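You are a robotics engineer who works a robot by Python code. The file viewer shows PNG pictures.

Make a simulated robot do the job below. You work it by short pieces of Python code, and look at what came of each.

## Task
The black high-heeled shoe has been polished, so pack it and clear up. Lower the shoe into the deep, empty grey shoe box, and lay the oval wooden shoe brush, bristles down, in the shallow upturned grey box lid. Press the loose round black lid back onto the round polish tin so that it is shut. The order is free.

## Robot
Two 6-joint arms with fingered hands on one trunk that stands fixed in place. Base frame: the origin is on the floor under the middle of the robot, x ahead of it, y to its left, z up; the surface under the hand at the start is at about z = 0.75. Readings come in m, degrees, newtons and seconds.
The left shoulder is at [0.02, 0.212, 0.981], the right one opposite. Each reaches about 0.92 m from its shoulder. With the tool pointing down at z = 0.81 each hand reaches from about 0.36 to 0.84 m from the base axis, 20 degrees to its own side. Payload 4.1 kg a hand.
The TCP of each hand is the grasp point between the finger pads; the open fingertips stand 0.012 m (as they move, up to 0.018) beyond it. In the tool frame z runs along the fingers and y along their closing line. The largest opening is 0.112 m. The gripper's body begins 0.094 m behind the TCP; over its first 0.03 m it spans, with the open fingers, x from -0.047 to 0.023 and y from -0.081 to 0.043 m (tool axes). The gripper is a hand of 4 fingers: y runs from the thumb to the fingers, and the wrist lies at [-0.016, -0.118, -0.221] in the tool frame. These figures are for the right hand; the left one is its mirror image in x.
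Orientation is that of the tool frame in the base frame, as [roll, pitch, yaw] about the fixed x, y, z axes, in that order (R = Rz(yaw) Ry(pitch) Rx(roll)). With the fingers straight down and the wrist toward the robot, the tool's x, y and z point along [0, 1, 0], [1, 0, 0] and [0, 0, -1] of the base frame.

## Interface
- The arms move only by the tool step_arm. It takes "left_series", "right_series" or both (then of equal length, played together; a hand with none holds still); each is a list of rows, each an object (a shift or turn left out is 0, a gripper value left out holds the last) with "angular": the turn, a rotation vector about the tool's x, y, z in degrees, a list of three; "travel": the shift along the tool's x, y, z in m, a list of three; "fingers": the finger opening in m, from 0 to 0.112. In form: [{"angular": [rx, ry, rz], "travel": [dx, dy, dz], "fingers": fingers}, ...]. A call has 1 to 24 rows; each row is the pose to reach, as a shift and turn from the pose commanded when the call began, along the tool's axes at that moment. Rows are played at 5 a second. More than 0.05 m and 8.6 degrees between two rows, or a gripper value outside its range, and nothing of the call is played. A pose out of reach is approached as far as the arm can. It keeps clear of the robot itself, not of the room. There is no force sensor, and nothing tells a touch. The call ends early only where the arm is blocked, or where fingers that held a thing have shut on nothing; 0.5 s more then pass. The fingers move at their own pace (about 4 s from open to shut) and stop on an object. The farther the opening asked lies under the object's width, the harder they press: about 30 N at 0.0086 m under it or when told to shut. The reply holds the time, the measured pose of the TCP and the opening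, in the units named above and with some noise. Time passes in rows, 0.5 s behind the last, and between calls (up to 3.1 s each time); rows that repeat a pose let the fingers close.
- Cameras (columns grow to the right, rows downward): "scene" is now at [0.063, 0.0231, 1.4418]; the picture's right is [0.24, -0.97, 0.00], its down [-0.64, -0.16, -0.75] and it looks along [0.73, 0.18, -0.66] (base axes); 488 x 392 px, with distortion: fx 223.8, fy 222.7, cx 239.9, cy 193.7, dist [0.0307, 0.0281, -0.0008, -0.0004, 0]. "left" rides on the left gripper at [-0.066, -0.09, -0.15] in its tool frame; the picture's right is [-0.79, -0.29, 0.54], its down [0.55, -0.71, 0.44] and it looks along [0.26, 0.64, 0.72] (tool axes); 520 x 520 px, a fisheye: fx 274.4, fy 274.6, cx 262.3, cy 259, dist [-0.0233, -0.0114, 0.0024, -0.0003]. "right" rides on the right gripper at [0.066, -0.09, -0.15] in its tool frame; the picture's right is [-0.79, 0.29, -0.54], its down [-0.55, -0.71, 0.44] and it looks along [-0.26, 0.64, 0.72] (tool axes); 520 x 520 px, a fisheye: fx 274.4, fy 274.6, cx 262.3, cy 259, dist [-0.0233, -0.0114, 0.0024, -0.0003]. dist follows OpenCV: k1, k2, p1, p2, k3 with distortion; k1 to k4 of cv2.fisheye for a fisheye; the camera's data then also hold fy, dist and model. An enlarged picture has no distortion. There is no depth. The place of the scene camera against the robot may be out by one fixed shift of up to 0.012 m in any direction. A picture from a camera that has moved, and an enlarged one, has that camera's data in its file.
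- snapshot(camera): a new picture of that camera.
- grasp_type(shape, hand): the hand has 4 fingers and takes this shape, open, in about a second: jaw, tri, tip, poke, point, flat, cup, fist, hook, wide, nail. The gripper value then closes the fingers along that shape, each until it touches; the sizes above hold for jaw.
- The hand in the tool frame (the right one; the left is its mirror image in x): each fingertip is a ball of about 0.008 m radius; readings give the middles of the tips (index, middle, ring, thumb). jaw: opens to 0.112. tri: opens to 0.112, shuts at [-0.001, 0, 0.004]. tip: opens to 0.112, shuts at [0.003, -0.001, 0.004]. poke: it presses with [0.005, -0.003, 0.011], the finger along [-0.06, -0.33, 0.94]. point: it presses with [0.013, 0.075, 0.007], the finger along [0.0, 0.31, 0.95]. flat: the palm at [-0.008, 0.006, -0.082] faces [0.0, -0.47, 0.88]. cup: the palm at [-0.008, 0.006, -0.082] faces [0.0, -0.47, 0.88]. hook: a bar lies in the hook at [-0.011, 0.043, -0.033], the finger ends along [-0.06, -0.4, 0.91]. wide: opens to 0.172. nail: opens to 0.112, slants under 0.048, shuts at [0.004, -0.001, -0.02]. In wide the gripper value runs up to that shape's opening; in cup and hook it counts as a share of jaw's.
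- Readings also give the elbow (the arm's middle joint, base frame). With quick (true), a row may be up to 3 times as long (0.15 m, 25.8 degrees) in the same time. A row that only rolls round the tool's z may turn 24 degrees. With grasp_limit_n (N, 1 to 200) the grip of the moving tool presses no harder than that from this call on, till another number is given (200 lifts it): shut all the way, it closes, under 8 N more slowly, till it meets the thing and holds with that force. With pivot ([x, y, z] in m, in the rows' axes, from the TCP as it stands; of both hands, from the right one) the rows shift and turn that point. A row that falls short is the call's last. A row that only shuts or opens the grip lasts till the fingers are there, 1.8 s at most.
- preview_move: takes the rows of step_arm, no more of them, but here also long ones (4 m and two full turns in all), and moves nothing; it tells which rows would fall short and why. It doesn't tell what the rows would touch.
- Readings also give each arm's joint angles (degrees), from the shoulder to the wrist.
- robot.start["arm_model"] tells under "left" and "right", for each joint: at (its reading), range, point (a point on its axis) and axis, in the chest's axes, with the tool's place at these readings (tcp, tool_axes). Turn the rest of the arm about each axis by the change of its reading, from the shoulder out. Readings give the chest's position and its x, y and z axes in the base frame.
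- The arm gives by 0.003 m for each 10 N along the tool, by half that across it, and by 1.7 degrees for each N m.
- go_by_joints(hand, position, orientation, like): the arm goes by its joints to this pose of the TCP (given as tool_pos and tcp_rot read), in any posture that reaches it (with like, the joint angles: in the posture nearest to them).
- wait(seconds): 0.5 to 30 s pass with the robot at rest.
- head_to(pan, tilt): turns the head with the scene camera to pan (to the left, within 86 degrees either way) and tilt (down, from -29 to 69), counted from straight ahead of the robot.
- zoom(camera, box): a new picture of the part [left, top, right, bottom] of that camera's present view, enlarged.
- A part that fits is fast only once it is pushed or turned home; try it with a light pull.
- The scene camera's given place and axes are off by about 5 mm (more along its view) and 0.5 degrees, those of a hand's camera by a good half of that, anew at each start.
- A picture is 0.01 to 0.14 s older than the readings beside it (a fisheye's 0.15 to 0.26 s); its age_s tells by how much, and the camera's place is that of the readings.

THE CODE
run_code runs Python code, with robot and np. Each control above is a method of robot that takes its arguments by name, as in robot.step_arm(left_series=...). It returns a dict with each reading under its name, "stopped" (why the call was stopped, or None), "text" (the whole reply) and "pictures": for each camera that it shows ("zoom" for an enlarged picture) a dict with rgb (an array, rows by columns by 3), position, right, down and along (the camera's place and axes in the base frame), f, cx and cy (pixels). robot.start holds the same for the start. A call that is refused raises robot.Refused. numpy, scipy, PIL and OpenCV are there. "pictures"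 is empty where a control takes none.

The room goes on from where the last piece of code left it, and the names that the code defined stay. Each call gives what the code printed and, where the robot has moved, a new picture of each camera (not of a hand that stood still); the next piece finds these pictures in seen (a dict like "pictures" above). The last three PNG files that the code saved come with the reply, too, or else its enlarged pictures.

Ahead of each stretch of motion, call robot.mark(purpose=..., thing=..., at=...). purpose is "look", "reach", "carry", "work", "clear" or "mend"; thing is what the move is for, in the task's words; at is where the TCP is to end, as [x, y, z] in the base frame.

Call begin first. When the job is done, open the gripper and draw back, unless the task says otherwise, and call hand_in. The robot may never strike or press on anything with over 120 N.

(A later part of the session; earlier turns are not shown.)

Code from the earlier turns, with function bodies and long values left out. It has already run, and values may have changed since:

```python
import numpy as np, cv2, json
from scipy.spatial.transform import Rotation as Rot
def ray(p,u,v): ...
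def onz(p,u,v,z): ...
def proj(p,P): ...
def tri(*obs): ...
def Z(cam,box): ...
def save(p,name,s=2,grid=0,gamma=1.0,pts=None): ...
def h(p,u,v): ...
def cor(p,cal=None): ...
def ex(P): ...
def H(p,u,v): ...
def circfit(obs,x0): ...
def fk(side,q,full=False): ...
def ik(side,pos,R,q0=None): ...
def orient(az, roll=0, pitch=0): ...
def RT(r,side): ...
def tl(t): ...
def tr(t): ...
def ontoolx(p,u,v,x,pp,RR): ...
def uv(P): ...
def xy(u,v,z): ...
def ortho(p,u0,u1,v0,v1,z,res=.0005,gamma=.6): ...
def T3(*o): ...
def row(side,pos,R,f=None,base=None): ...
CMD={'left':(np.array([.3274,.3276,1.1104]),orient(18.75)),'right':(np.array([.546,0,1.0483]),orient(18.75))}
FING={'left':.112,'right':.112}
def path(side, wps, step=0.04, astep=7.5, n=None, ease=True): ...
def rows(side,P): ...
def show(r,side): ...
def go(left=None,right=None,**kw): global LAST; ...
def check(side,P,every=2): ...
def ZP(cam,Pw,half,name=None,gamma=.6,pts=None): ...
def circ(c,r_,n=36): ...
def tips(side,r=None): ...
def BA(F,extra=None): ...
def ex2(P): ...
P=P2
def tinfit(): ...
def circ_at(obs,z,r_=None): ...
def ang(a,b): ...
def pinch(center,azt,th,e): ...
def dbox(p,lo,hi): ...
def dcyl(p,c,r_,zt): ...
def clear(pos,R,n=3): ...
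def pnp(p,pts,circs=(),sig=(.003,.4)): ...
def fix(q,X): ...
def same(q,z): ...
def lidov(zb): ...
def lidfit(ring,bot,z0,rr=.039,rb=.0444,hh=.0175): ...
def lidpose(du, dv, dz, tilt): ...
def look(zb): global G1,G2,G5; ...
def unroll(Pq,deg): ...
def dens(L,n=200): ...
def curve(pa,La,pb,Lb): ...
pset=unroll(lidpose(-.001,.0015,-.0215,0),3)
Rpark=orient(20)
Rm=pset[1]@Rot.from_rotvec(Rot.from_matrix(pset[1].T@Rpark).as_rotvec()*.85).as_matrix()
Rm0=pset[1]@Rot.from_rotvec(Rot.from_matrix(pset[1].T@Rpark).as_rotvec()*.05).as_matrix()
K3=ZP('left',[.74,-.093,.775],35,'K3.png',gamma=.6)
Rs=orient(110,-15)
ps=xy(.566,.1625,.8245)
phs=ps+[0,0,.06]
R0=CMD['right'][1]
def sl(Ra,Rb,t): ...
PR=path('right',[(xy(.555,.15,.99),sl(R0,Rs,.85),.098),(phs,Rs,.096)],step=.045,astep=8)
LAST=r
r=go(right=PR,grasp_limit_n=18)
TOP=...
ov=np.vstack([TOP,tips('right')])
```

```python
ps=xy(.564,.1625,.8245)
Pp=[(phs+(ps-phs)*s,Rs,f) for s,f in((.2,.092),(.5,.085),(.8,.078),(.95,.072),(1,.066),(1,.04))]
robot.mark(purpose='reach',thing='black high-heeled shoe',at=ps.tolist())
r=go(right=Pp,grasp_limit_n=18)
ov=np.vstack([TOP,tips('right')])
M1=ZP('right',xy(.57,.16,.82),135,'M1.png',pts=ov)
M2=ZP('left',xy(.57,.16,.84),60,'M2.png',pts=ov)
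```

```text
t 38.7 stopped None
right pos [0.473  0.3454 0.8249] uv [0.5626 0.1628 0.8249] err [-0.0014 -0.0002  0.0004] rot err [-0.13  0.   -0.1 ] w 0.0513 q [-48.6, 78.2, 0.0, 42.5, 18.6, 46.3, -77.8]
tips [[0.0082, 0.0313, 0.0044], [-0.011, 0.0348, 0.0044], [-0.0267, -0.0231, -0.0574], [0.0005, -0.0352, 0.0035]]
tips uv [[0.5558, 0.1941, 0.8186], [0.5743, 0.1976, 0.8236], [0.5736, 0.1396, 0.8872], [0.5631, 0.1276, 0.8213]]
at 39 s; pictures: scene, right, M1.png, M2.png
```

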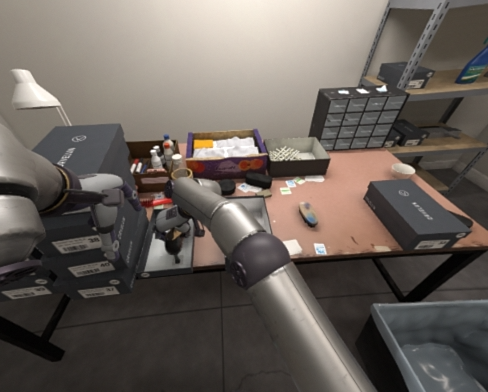

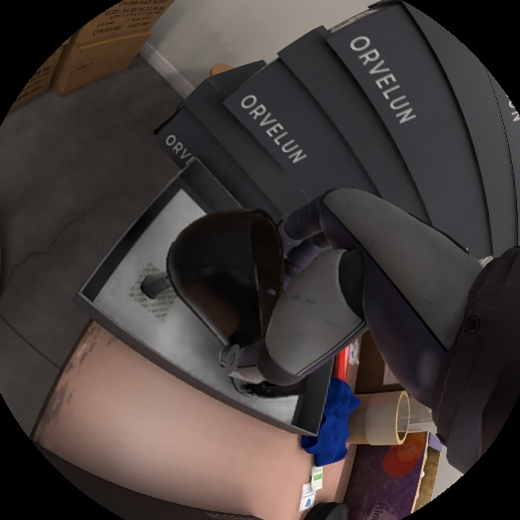

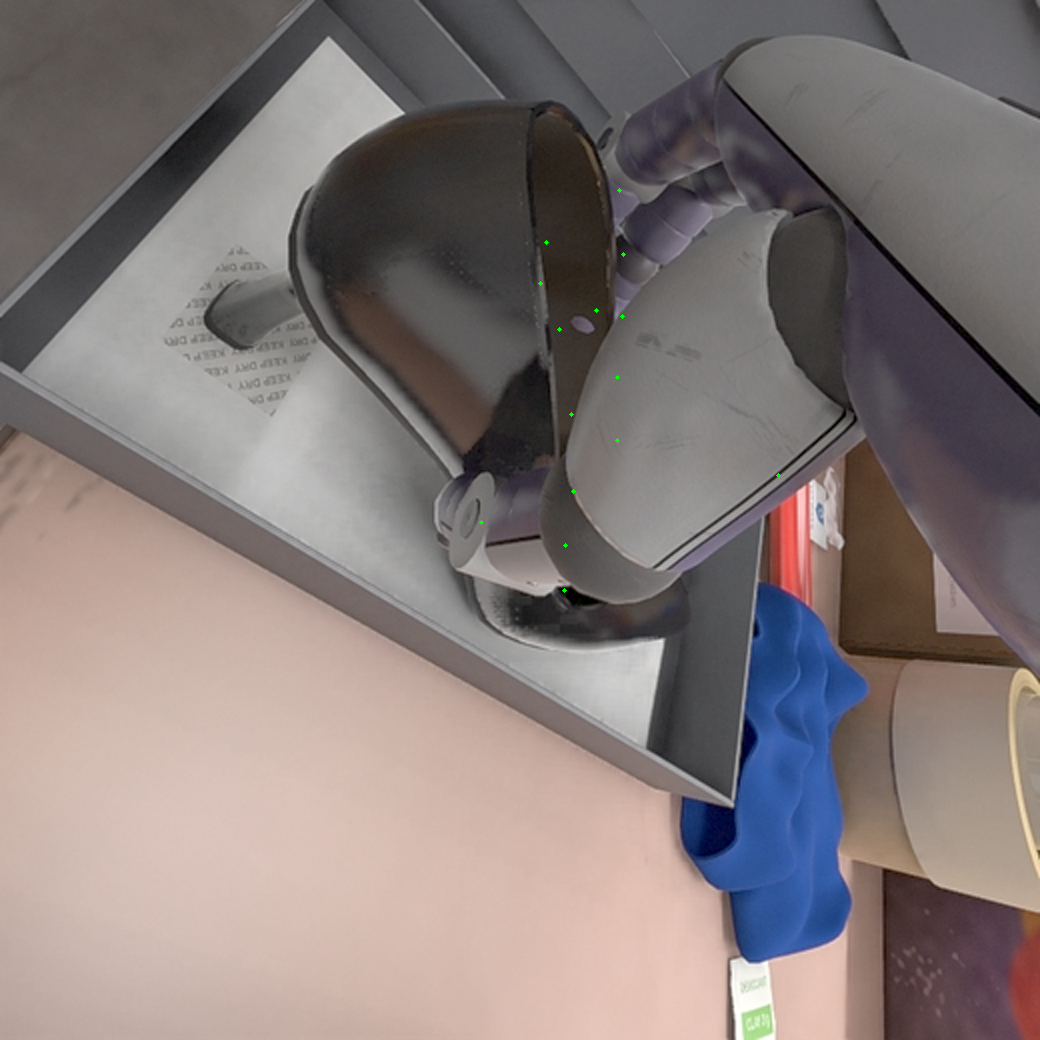

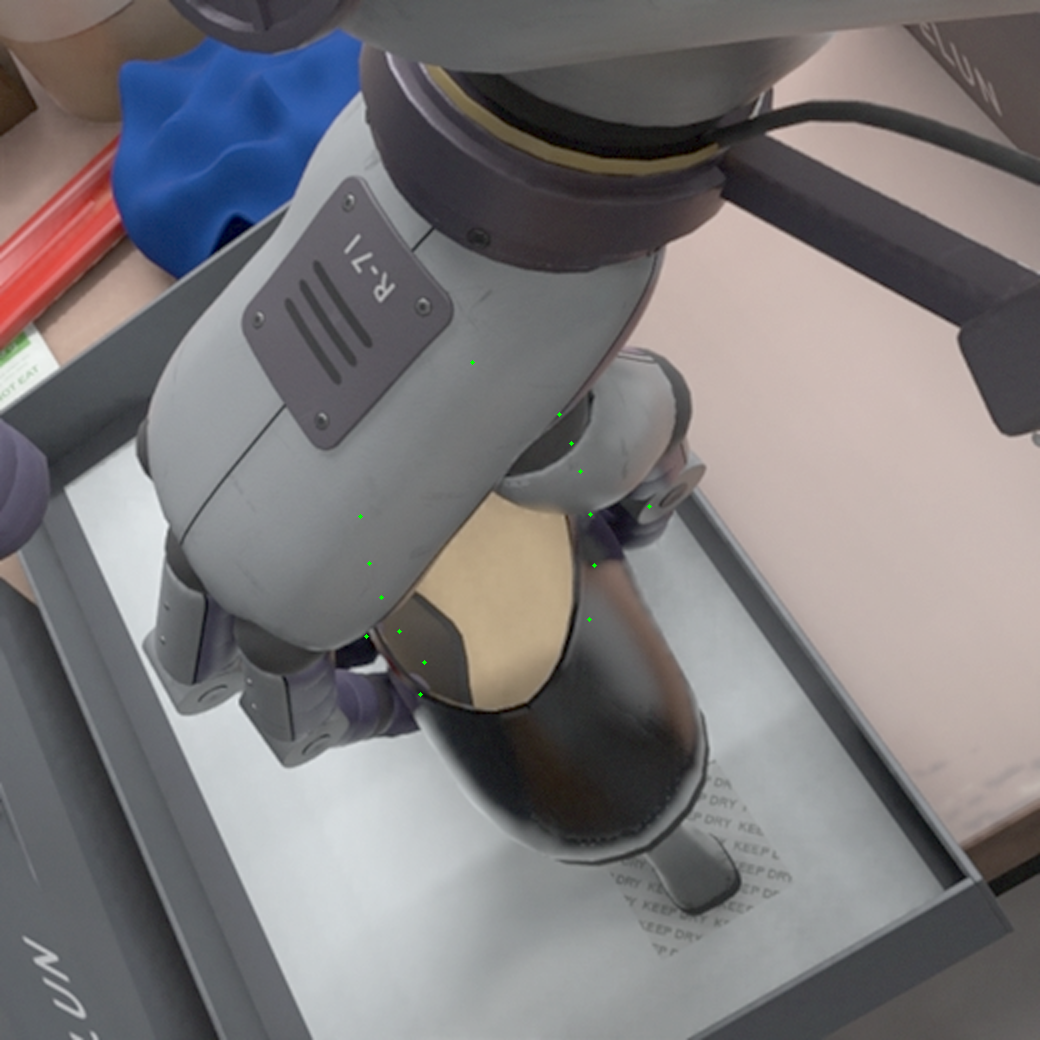

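```python
Pp=path('right',[(ps+xy(-.004,-.003,.10),Rs,None),(xy(.553,.105,.945),Rs,None)],step=.03)
Pp=[(a,b,None) for a,b,c in Pp]
pv=robot.preview_move(right_series=rows('right',Pp));print(pv['text'])
assert 'every row' in pv['text']
robot.mark(purpose='carry',thing='black high-heeled shoe',at=xy(.541,-.079,.8245).tolist())
Mold=robot.snapshot(camera='right')['pictures']['right']
r=go(right=Pp)
dS=RT(r,'right')[0]-xy(.5626,.1628,.8249)
SH=xy(*np.array([[.7265,.1686,.766],[.500,.1675,.884],[.507,.163,.751]]).T)
M2=ZP('left',xy(.59,.105,.92),80,'M2.png',pts=SH+dS)
M3=ZP('scene',xy(.59,.105,.92),50,'M3.png',pts=SH+dS)
```

```text
every row is in reach
right fingertips at the last pose, as now bent (base frame): [[0.465, 0.315, 0.939], [0.483, 0.324, 0.944], [0.502, 0.27, 1.007], [0.495, 0.255, 0.942]]
t 40.5 stopped None
right pos [0.4839 0.2874 0.9449] uv [0.553  0.1046 0.9449] err [ 0.0002 -0.0004 -0.0001] rot err [-0.4  0.  -0. ] w 0.0504 q [-47.1, 64.4, 0.0, 46.9, 16.8, 55.7, -75.7]
tips [[0.0082, 0.0313, 0.0044], [-0.011, 0.0348, 0.0044], [-0.0269, -0.025, -0.0628], [0.0005, -0.0352, 0.0035]]
tips uv [[0.5462, 0.1359, 0.9387], [0.5647, 0.1394, 0.9437], [0.5628, 0.0791, 1.0124], [0.5535, 0.0694, 0.9412]]
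at 41 s; pictures: scene, right, M2.png, M3.png
```

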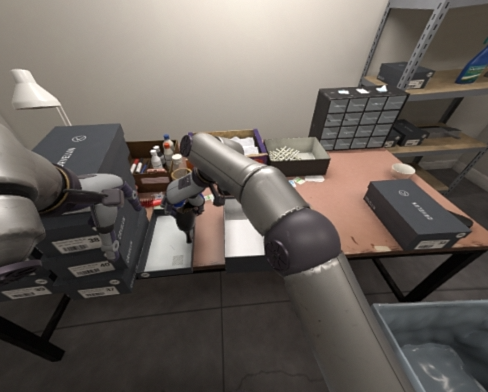

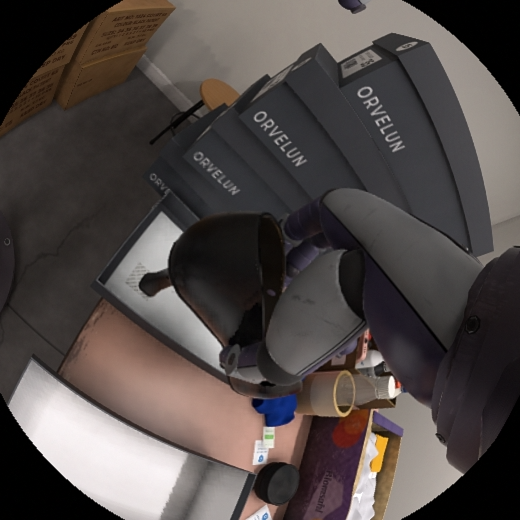

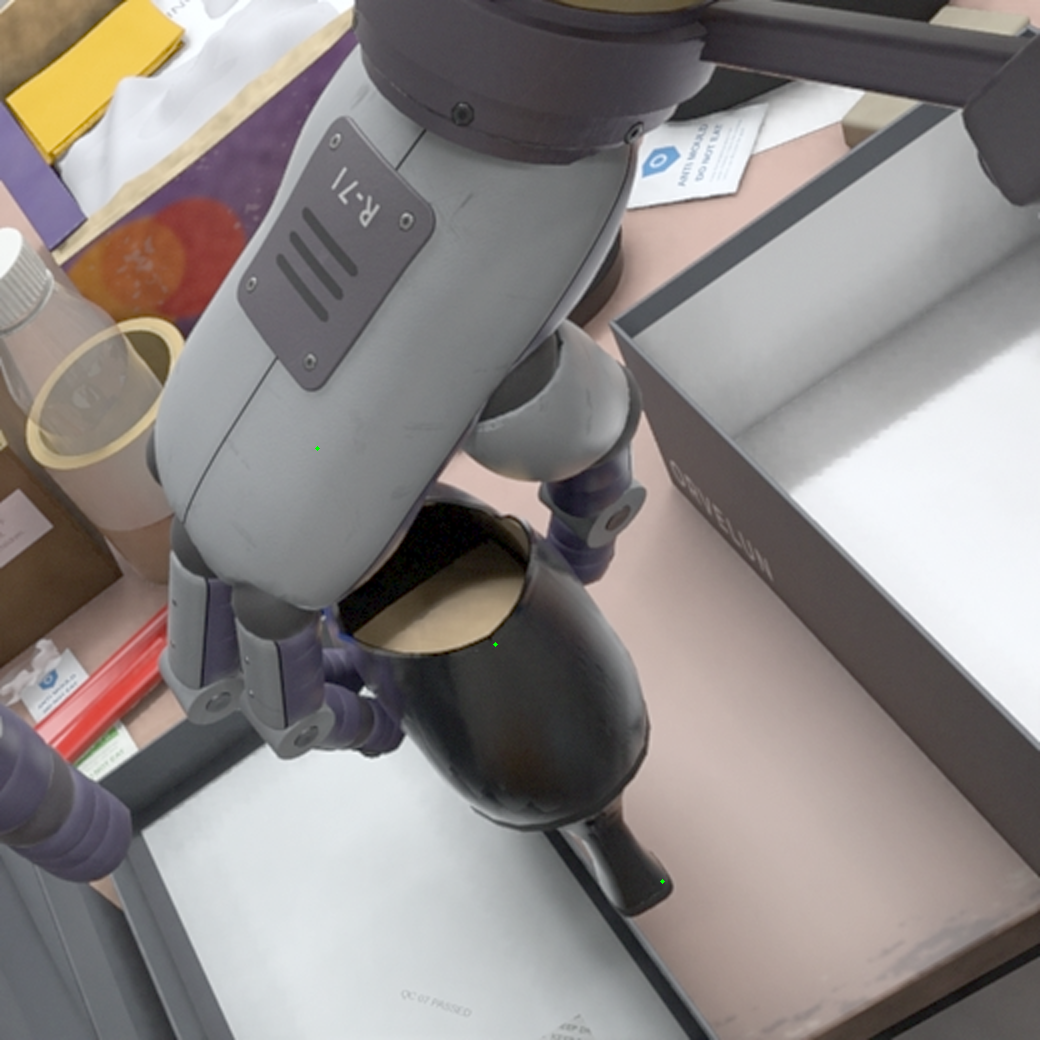

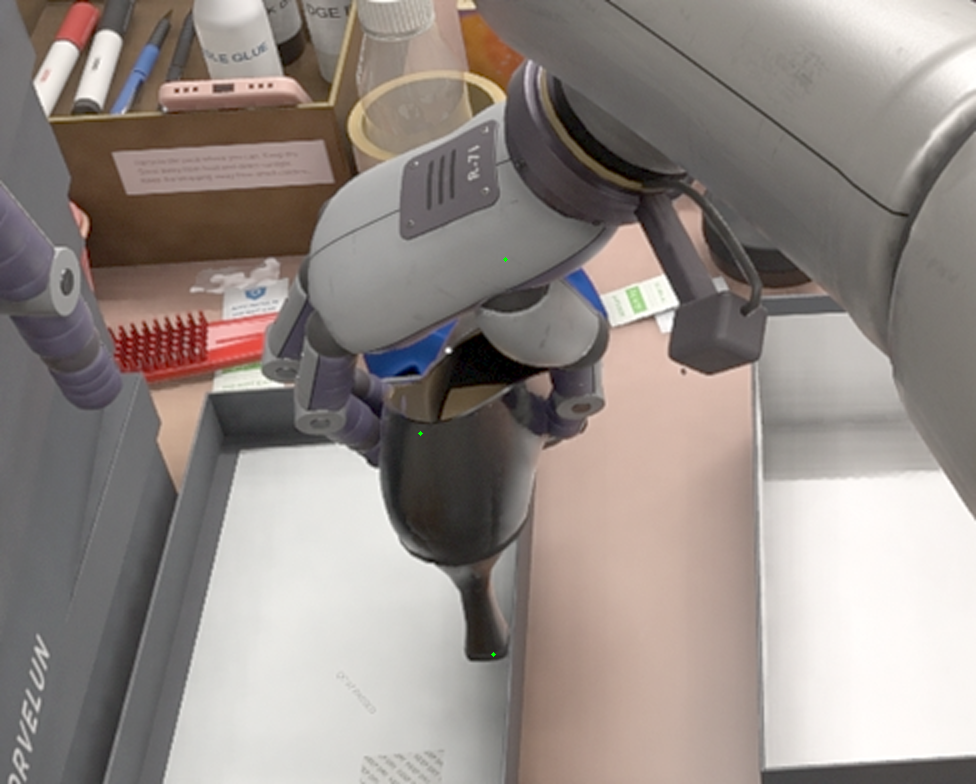

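```python
Rb=orient(108.2,-15.5)
pb=xy(.541,-.080,.8245)
Pp=path('right',[(pb+[0,0,.135],Rb,None),(pb+[0,0,.103],Rb,None)],step=.035)
Pp=[(a,b,None) for a,b,c in Pp]
print(np.array([uv(p[0]) for p in Pp]))
pv=robot.preview_move(right_series=rows('right',Pp));assert 'every row' in pv['text']
robot.mark(purpose='carry',thing='black high-heeled shoe',at=pb.tolist())
r=go(right=Pp)
pR,RR=RT(r,'right');SHt=(SH-xy(.5626,.1628,.8249))@Rs
ov=np.vstack([pR+SHt@RR.T]+[P[k] for k in('boxFL','boxFR','boxNL','boxNR')]);print(uv(ov))
M1=ZP('right',xy(.58,-.08,.85),150,'M1.png',pts=ov)
M2=ZP('left',xy(.585,-.08,.87),80,'M2.png',pts=ov)
```

```text
[[ 0.5523  0.0943  0.9458]
 [ 0.5509  0.0729  0.9473]
 [ 0.5488  0.0408  0.9489]
 [ 0.5467  0.0086  0.9495]
 [ 0.5447 -0.0235  0.9487]
 [ 0.5426 -0.0554  0.9447]
 [ 0.5413 -0.0751  0.9367]
 [ 0.541  -0.08    0.9275]]
t 42.6 stopped None
right pos [0.538  0.1084 0.9276] uv [ 0.5426 -0.0821  0.9276] err [ 0.0023 -0.0015  0.0001] rot err [-0.08  0.5  -0.29] w 0.0504 q [-30.9, 50.5, 0.0, 67.8, 20.8, 52.9, -94.1]
tips [[0.0082, 0.0313, 0.0044], [-0.011, 0.0348, 0.0044], [-0.0269, -0.025, -0.0628], [-0.0011, -0.0341, 0.0035]]
tips uv [[0.5367, -0.0507, 0.9212], [0.5553, -0.0477, 0.9262], [0.5517, -0.1074, 0.9952], [0.5437, -0.1163, 0.9245]]
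[[ 0.7066 -0.0806  0.8687]
 [ 0.4802 -0.0758  0.9867]
 [ 0.4871 -0.0805  0.8537]
 [ 0.7247 -0.0054  0.8429]
 [ 0.7189 -0.1645  0.8428]
 [ 0.4525  0.0037  0.8426]
 [ 0.4475 -0.1561  0.843 ]]
at 43 s; pictures: scene, right, M1.png, M2.png
```

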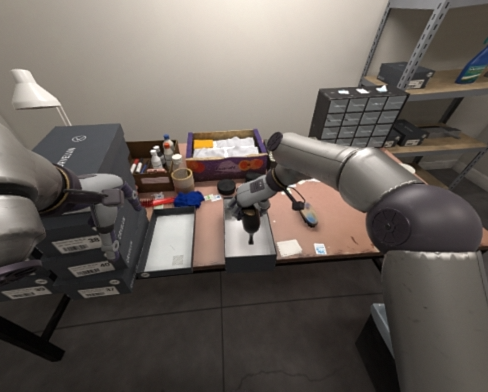

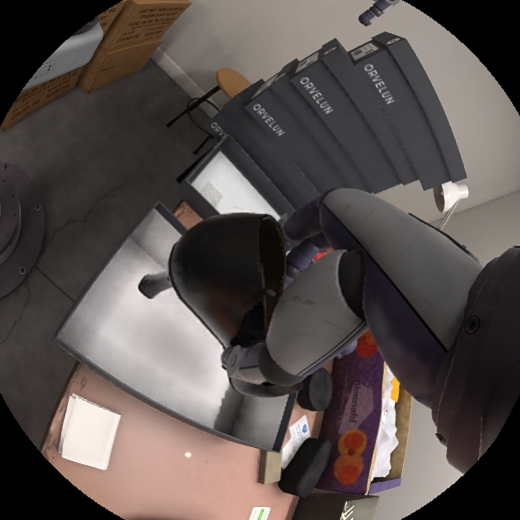

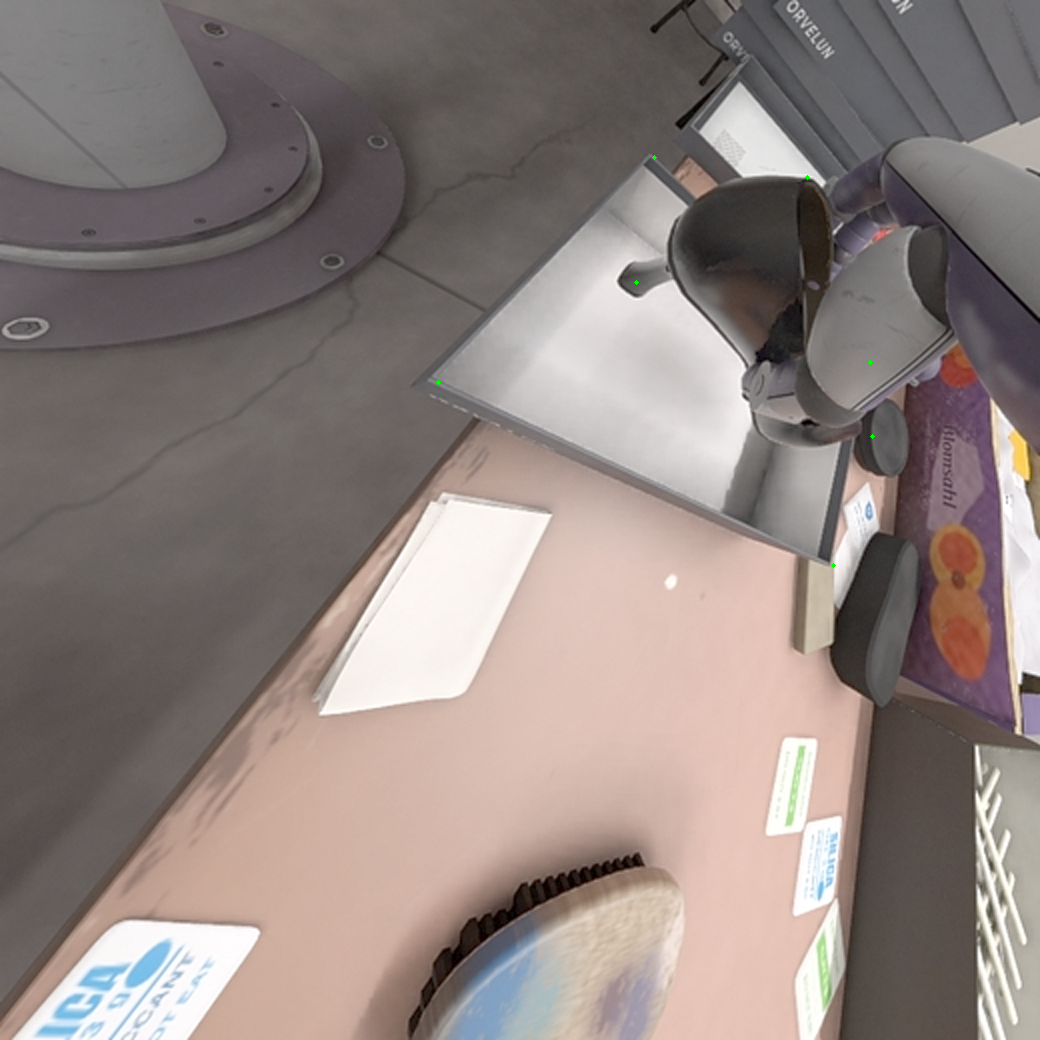

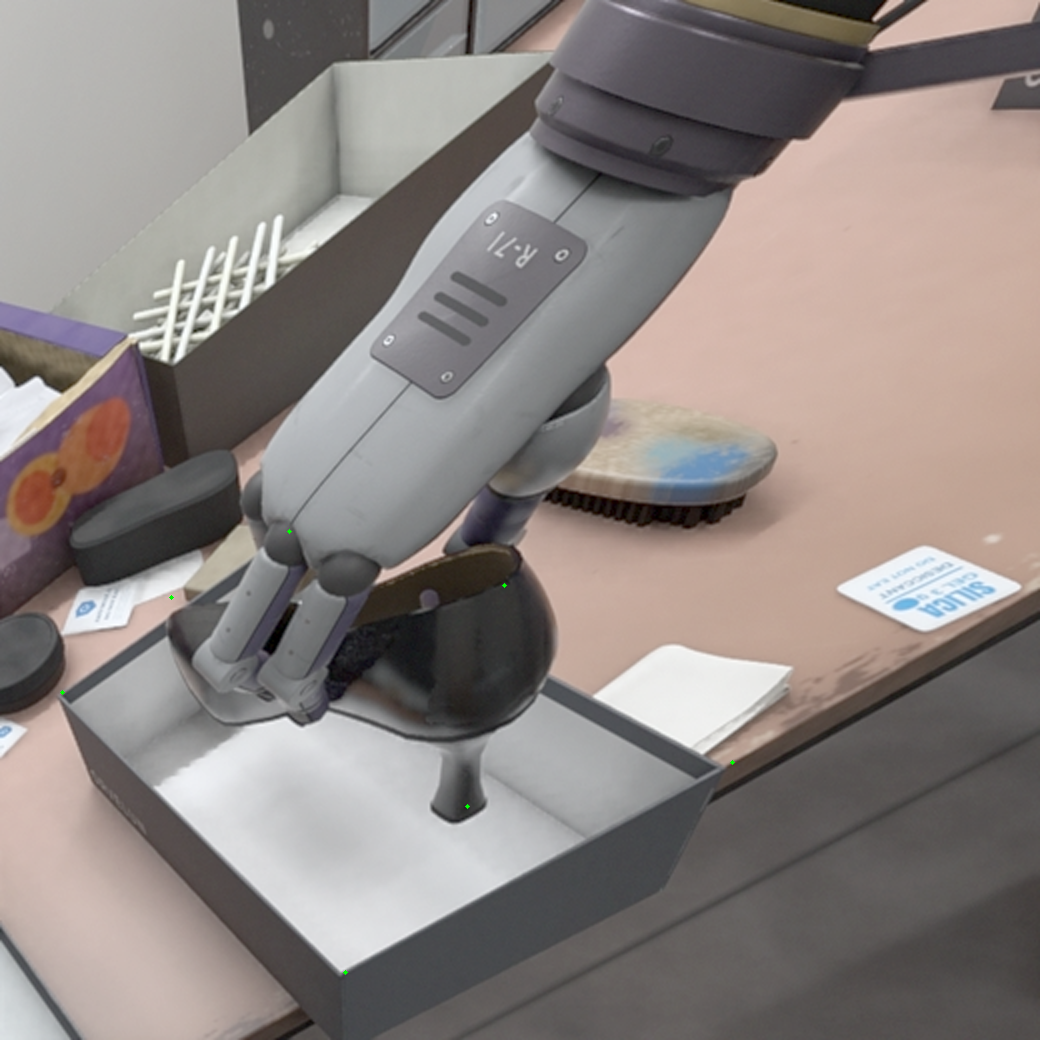

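```python
M3=ZP('scene',xy(.57,-.08,.88),50,'M3.png',pts=ov)
M4=ZP('right',xy(.66,-.08,.87),60,'M4.png',pts=ov)
print('toe',T3((M1,861,428),(M2,168,622)),'heel',T3((M1,634,279),(M2,459,809)))
o,d=ray(*H(M2,168,622));X=pR+SHt@RR.T
for t in np.arange(.55,.66,.0005):
    Y=o+d*t
    if abs(np.linalg.norm(Y-pR)-np.linalg.norm(X[0]-pR))<.0003:print(uv(Y),uv(X[0]))
M5=ZP('right',[.74,-.093,.775],60,'M5.png')
```

```text
toe (array([ 0.7054, -0.0747,  0.8563]), [0.0015, 0.0015]) heel (array([ 0.4871, -0.0784,  0.8522]), [0.0014, 0.0014])
[ 0.7021 -0.0732  0.8575] [ 0.7066 -0.0806  0.8687]
at 43 s; pictures: M3.png, M4.png, M5.png
```

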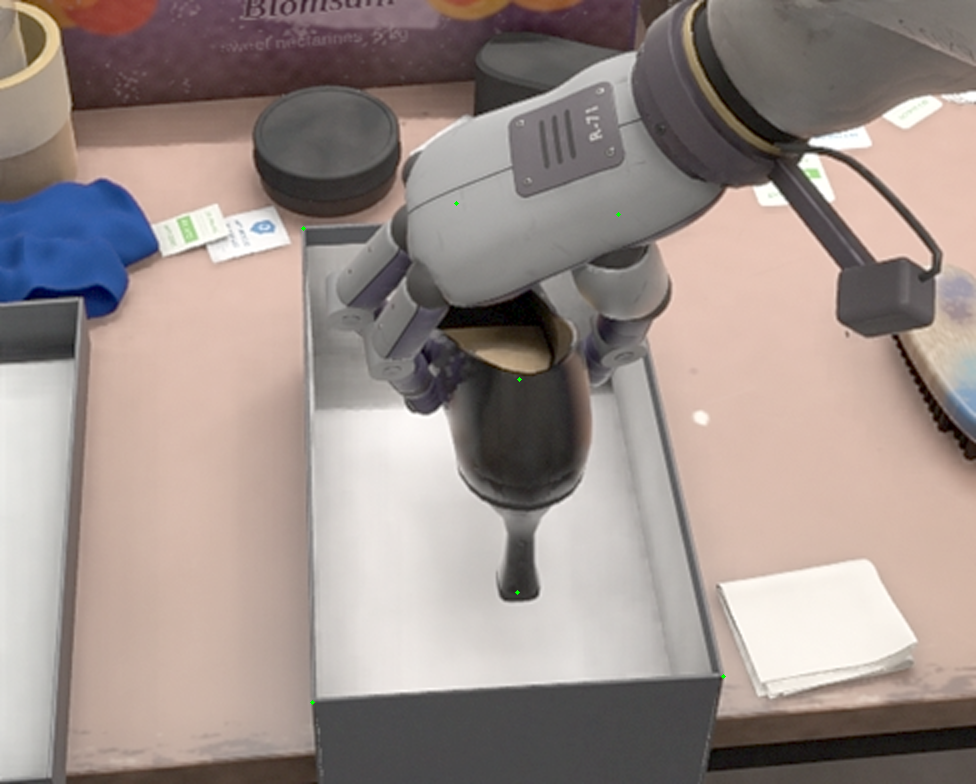

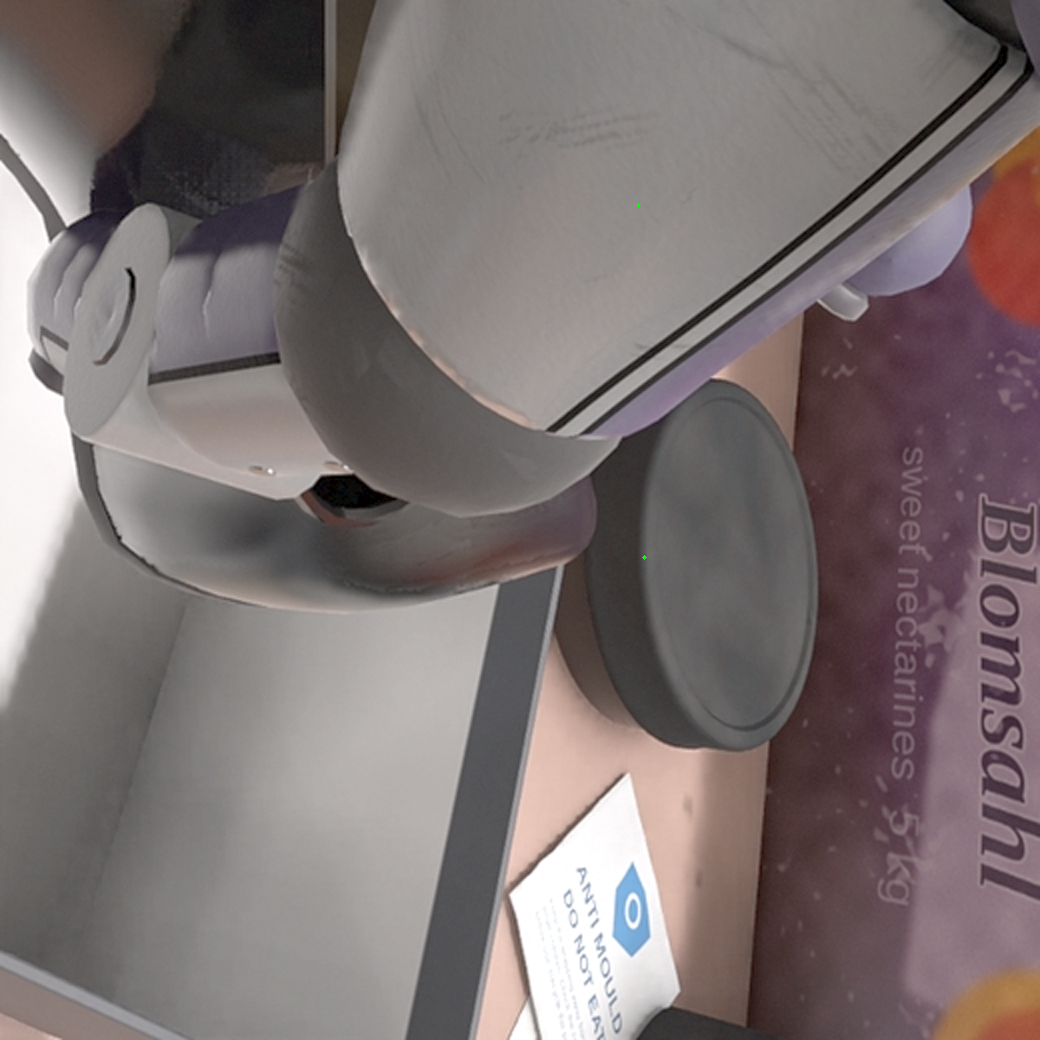

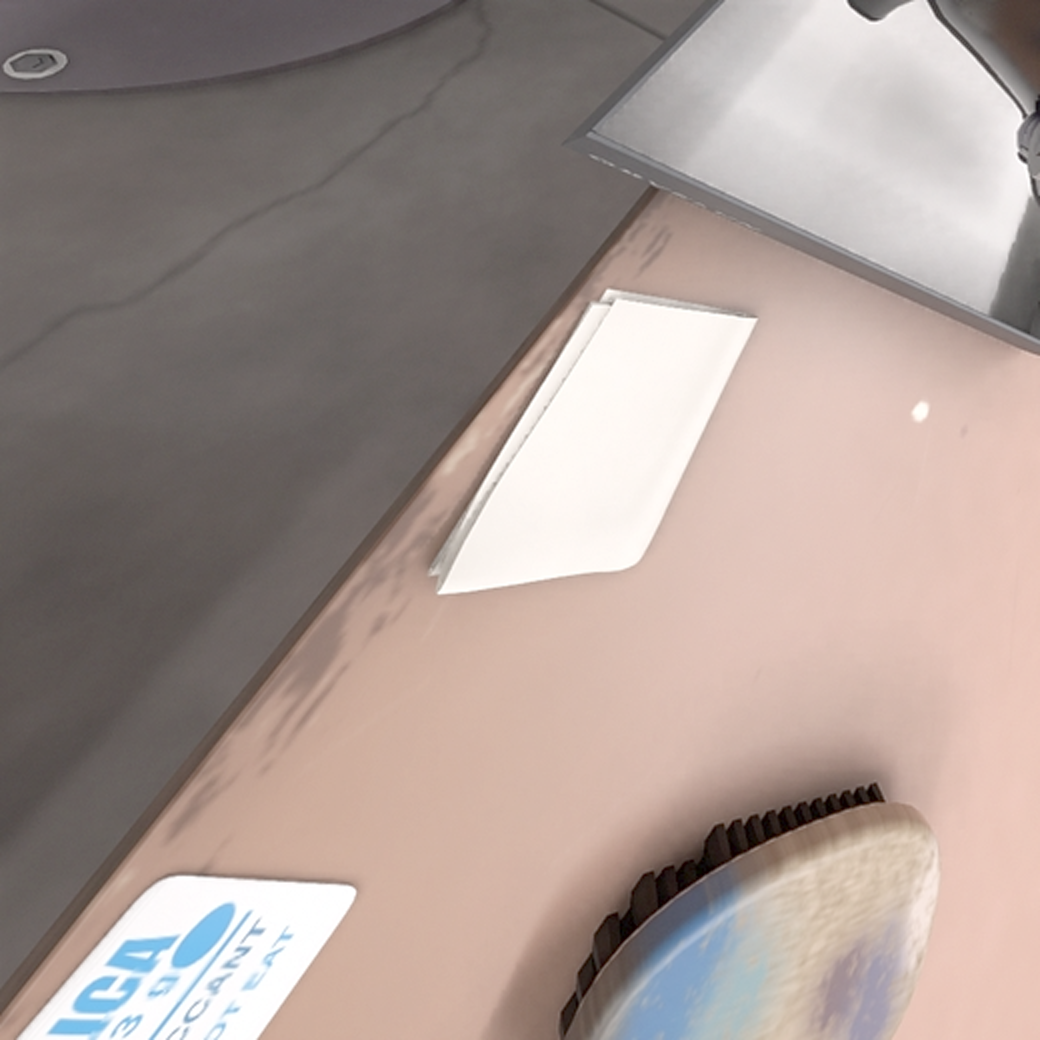

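```python
Rb2=orient(107.8,-18)
pb=xy(.538,-.080,.8268)
p0=CMD['right'][0]
Pp=[(p0+(pb-p0)*np.array([min(1,3*s),min(1,3*s),s]),sl(Rb,Rb2,min(1,2.5*s)),None) for s in(.08,.25,.47,.68,.84,.94,.98,1)]
robot.mark(purpose='carry',thing='black high-heeled shoe',at=pb.tolist())
r=go(right=Pp)
pR,RR=RT(r,'right')
ov=np.vstack([pR+SHt@RR.T]+[P[k] for k in('boxFL','boxFR','boxNL','boxNR')])
M1=ZP('right',xy(.55,-.08,.79),130,'M1.png',pts=ov,gamma=.8)
M3=ZP('scene',xy(.57,-.08,.82),50,'M3.png',pts=ov)
```

```text
t 44.6 stopped None
right pos [0.5327 0.1095 0.827 ] uv [ 0.538  -0.0793  0.827 ] err [-0.0002  0.0007  0.0002] rot err [ 0.11 -0.1  -0.29] w 0.0496 q [-28.1, 55.5, 0.0, 78.2, 27.8, 37.1, -107.5]
tips [[0.0086, 0.0322, 0.0046], [-0.011, 0.0348, 0.0044], [-0.0269, -0.025, -0.0628], [0.0002, -0.0349, 0.0037]]
tips uv [[0.5324, -0.0469, 0.8198], [0.551, -0.0449, 0.8261], [0.5432, -0.1043, 0.8951], [0.5378, -0.1142, 0.8235]]
at 45 s; pictures: scene, right, M1.png, M3.png
```

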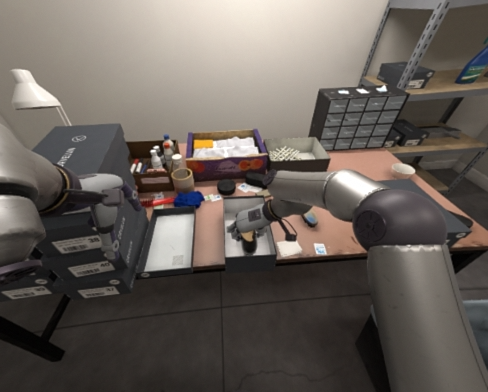

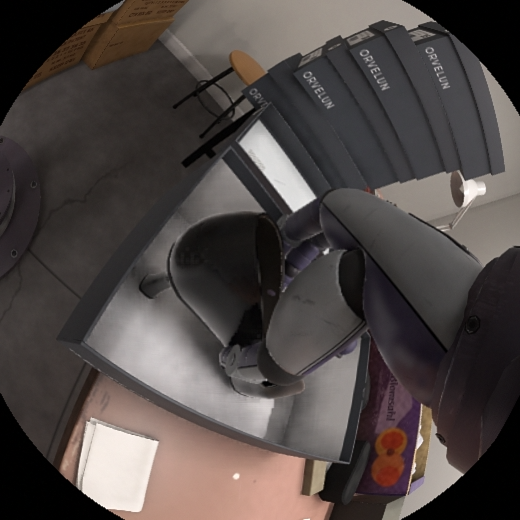

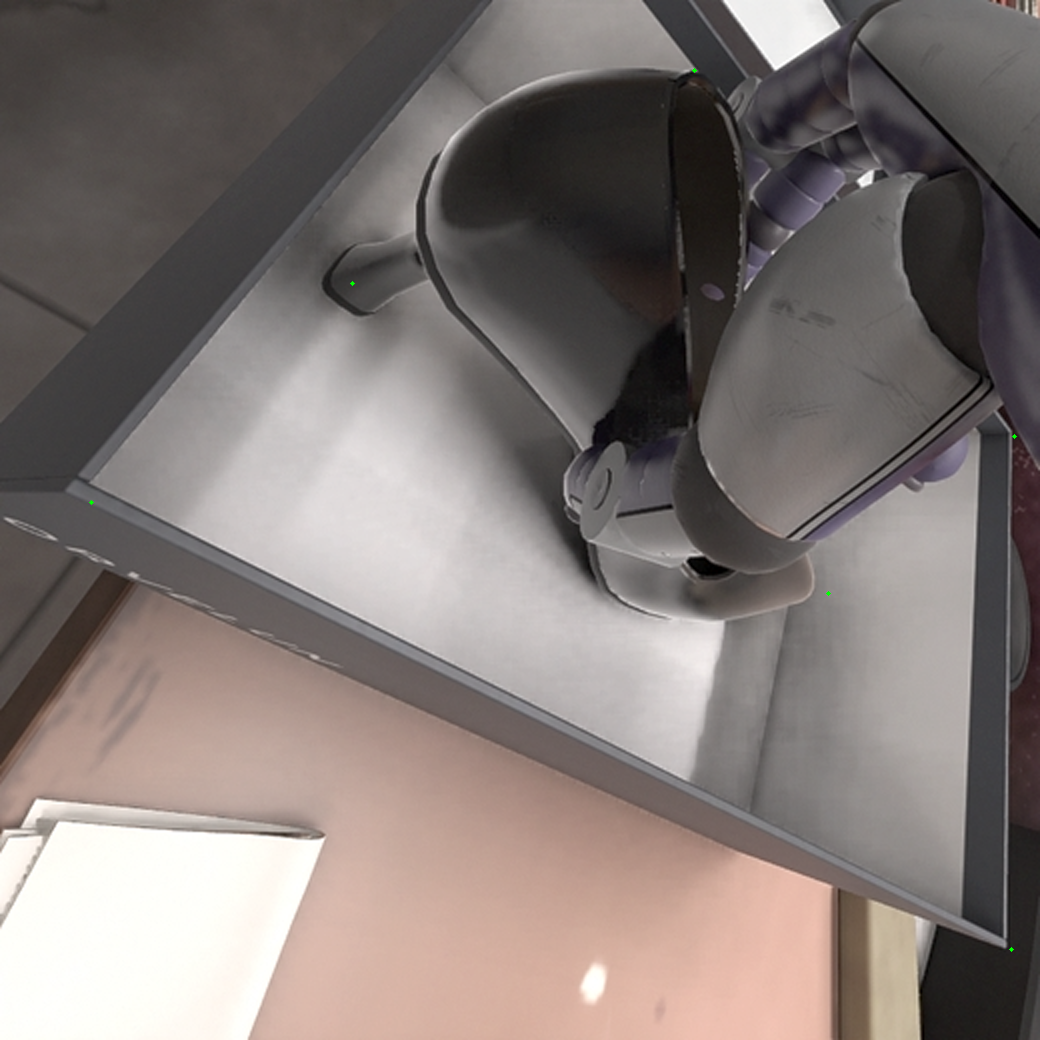

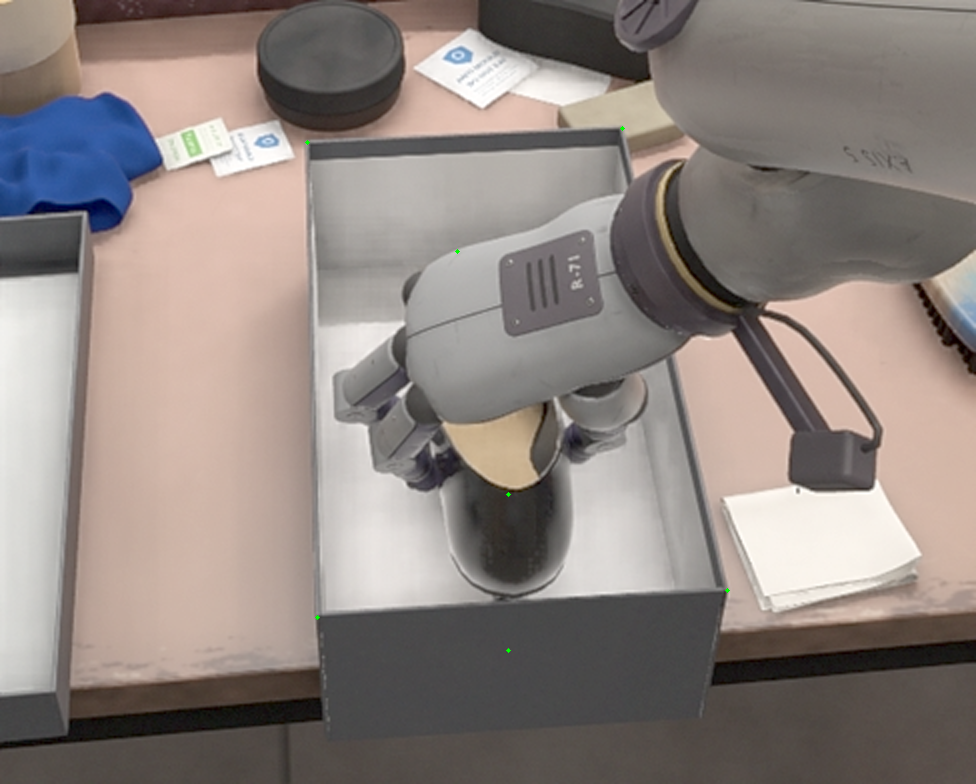

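```python
BC=np.array([.7395,-.0927,.78]);print(uv(BC))
def onv(p,a,b,v):
    o,d=ray(*H(p,a,b));o=uv(o);d=uv(d);return o+d*(v-o[1])/d[1]
print([onv(K3,*a,-.340+.0287) for a in[(310,702),(313,672)]],onv(K3,310,731,-.340+.023))
q=LAST['right_joint angles']
for az,ro in[(110,34),(107,31),(105,30),(104,28),(102,27)]:
    R=orient(az,-ro);p=xy(.660,-.340,.7735)-R@np.array([-.001,0,.0042]);qq,e=ik('right',p,R,q);print(az,ro,qq.round(0),round(e,4),ik('right',p+[0,0,.04],R,q)[0].round(0))
Rbr=orient(106,-30.5);pbr=xy(.660,-.340,.7735)-Rbr@np.array([-.001,0,.0042])
FING['right']=.08
PR=path('right',[(pb+xy(.008,0,.135),sl(Rb2,Rbr,.1),.08),(xy(.62,-.32,.93),Rbr,.086),(pbr+xy(-.004,0,.045),Rbr,.086)],step=.042)
check('right',PR,1)
```

```text
[ 0.6632 -0.34    0.78  ]
[array([ 0.6571, -0.3113,  0.7689]), array([ 0.6587, -0.3113,  0.782 ])] [ 0.6592 -0.317   0.7497]
110 34 [  -2.   78.    0.   22.   28.   68. -130.] 0.0 [  -3.   75.    0.   22.   28.   70. -127.]
107 31 [  -3.   79.    0.   20.   26.   68. -124.] 0.0 [  -4.   76.    0.   19.   25.   71. -122.]
105 30 [  -3.   78.    0.   23.   26.   66. -123.] 0.0 [  -4.   75.    0.   22.   25.   69. -120.]
104 28 [  -3.   80.    0.   16.   24.   70. -118.] 0.0 [  -5.   79.    0.   13.   23.   74. -115.]
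102 27 [  -4.   79.    0.   19.   23.   68. -116.] 0.0 [  -5.   77.    0.   17.   22.   71. -113.]
0 tcp [ 0.539 -0.08   0.84 ] q [ -28.   55.    0.   78.   27.   38. -106.] e0.0000 elb [ 0.24 -0.23  1.21] wr [ 0.48 -0.2   1.06]
1 tcp [ 0.541 -0.083  0.865] q [ -29.   53.    0.   77.   26.   40. -104.] e0.0000 elb [ 0.23 -0.23  1.22] wr [ 0.48 -0.2   1.08]
2 tcp [ 0.547 -0.094  0.901] q [ -29.   50.    0.   74.   23.   44. -101.] e0.0000 elb [ 0.22 -0.23  1.23] wr [ 0.48 -0.21  1.12]
3 tcp [ 0.556 -0.116  0.93 ] q [ -28.   48.    0.   71.   22.   48. -100.] e0.0000 elb [ 0.22 -0.24  1.24] wr [ 0.49 -0.23  1.14]
4 tcp [ 0.567 -0.149  0.945] q [ -25.   48.    0.   67.   22.   52. -102.] e0.0000 elb [ 0.22 -0.26  1.24] wr [ 0.49 -0.26  1.16]
5 tcp [ 0.579 -0.186  0.947] q [ -22.   48.    0.   63.   22.   54. -106.] e0.0000 elb [ 0.22 -0.28  1.23] wr [ 0.5  -0.3   1.16]
6 tcp [ 0.59  -0.222  0.942] q [ -18.   49.    0.   60.   23.   56. -110.] e0.0000 elb [ 0.23 -0.29  1.21] wr [ 0.5  -0.33  1.15]
7 tcp [ 0.602 -0.256  0.931] q [ -14.   52.    0.   55.   23.   58. -113.] e0.0000 elb [ 0.23 -0.31  1.2 ] wr [ 0.51 -0.37  1.14]
8 tcp [ 0.615 -0.287  0.913] q [ -11.   55.    0.   49.   24.   61. -117.] e0.0000 elb [ 0.25 -0.32  1.17] wr [ 0.52 -0.4   1.12]
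9 tcp [ 0.629 -0.312  0.888] q [  -8.   60.    0.   43.   25.   63. -119.] e0.0000 elb [ 0.26 -0.33  1.14] wr [ 0.53 -0.42  1.09]
10 tcp [ 0.641 -0.33   0.857] q [  -6.   66.    0.   35.   25.   65. -121.] e0.0000 elb [ 0.27 -0.33  1.11] wr [ 0.54 -0.44  1.06]
11 tcp [ 0.649 -0.337  0.834] q [  -5.   70.    0.   29.   25.   67. -122.] e0.0000 elb [ 0.28 -0.33  1.08] wr [ 0.54 -0.45  1.03]
12 tcp [ 0.653 -0.34   0.822] q [  -4.   73.    0.   25.   25.   68. -121.] e0.0000 elb [ 0.29 -0.33  1.06] wr [ 0.55 -0.45  1.02]
every row is in reach
right fingertips at the last pose, as now bent (base frame): [[0.716, -0.066, 0.813], [0.732, -0.06, 0.824], [0.729, -0.122, 0.89], [0.741, -0.129, 0.819]]
at 45 s; pictures: scene
```

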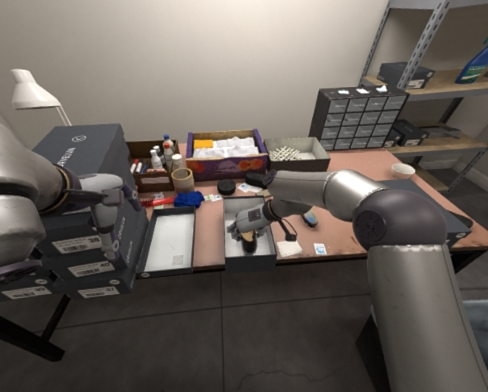

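```python
Rbr=orient(103.5,-30.5);pbr=xy(.658,-.340,.775)-Rbr@np.array([-.001,0,.0042])
print(ik('right',pbr,Rbr,LAST['right_joint angles']))
robot.mark(purpose='clear',thing='black high-heeled shoe',at=pb.tolist())
r=go(right=[(pb,Rb2,.08)])
assert r['right_gripper_width']>.072
PR=path('right',[(pb+xy(.008,0,.14),sl(Rb2,Rbr,.1),.08),(xy(.62,-.32,.925),Rbr,.08),(pbr+xy(-.002,0,.04),Rbr,.08)],step=.042)
robot.mark(purpose='reach',thing='oval wooden shoe brush',at=pbr.tolist())
r=go(right=PR)
t=np.linspace(0,2*np.pi,30);se=lambda a:np.sign(a)*np.abs(a)**.8
BR=xy(.6632+.066*se(np.cos(t)),-.340+.0287*se(np.sin(t)),.782)
ov=np.vstack([BR,tips('right')])
M1=ZP('right',xy(.66,-.34,.79),110,'M1.png',pts=ov,gamma=.8)
M2=ZP('left',xy(.62,-.2,.80),75,'M2.png',pts=ov)
```

```text
(array([  -3.0994,   74.1991,    0.    ,   30.5322,   26.4381,   60.6853,
       -123.8098]), np.float64(1.5917820978740888e-12))
t 45.9 stopped None
right pos [0.5325 0.1099 0.8274] uv [ 0.538  -0.0789  0.8274] err [-0.0004  0.0011  0.0006] rot err [ 0.11 -0.2  -0.28] w 0.08 q [-28.1, 55.4, 0.0, 78.2, 27.8, 37.1, -107.5]
tips [[0.01, 0.0473, 0.0035], [-0.0114, 0.0475, 0.0034], [-0.0269, -0.0228, -0.0474], [0.0005, -0.0482, 0.0031]]
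tips uv [[0.5312, -0.0313, 0.8208], [0.5515, -0.0318, 0.8276], [0.5479, -0.1018, 0.8809], [0.5368, -0.1271, 0.8245]]
t 48.9 stopped None
right pos [ 0.7303 -0.0953  0.8183] uv [ 0.6537 -0.3393  0.8183] err [0.0005 0.0005 0.0002] rot err [-0.15  0.   -0.09] w 0.0803 q [-4.3, 70.6, 0.0, 31.1, 25.5, 62.9, -121.1]
tips [[0.01, 0.0473, 0.0035], [-0.0114, 0.0475, 0.0034], [-0.0274, -0.022, -0.0464], [0.0005, -0.0482, 0.0031]]
tips uv [[0.6521, -0.2916, 0.8103], [0.6704, -0.2934, 0.8212], [0.6513, -0.3613, 0.8722], [0.6495, -0.3874, 0.8153]]
at 49 s; pictures: scene, right, M1.png, M2.png
```

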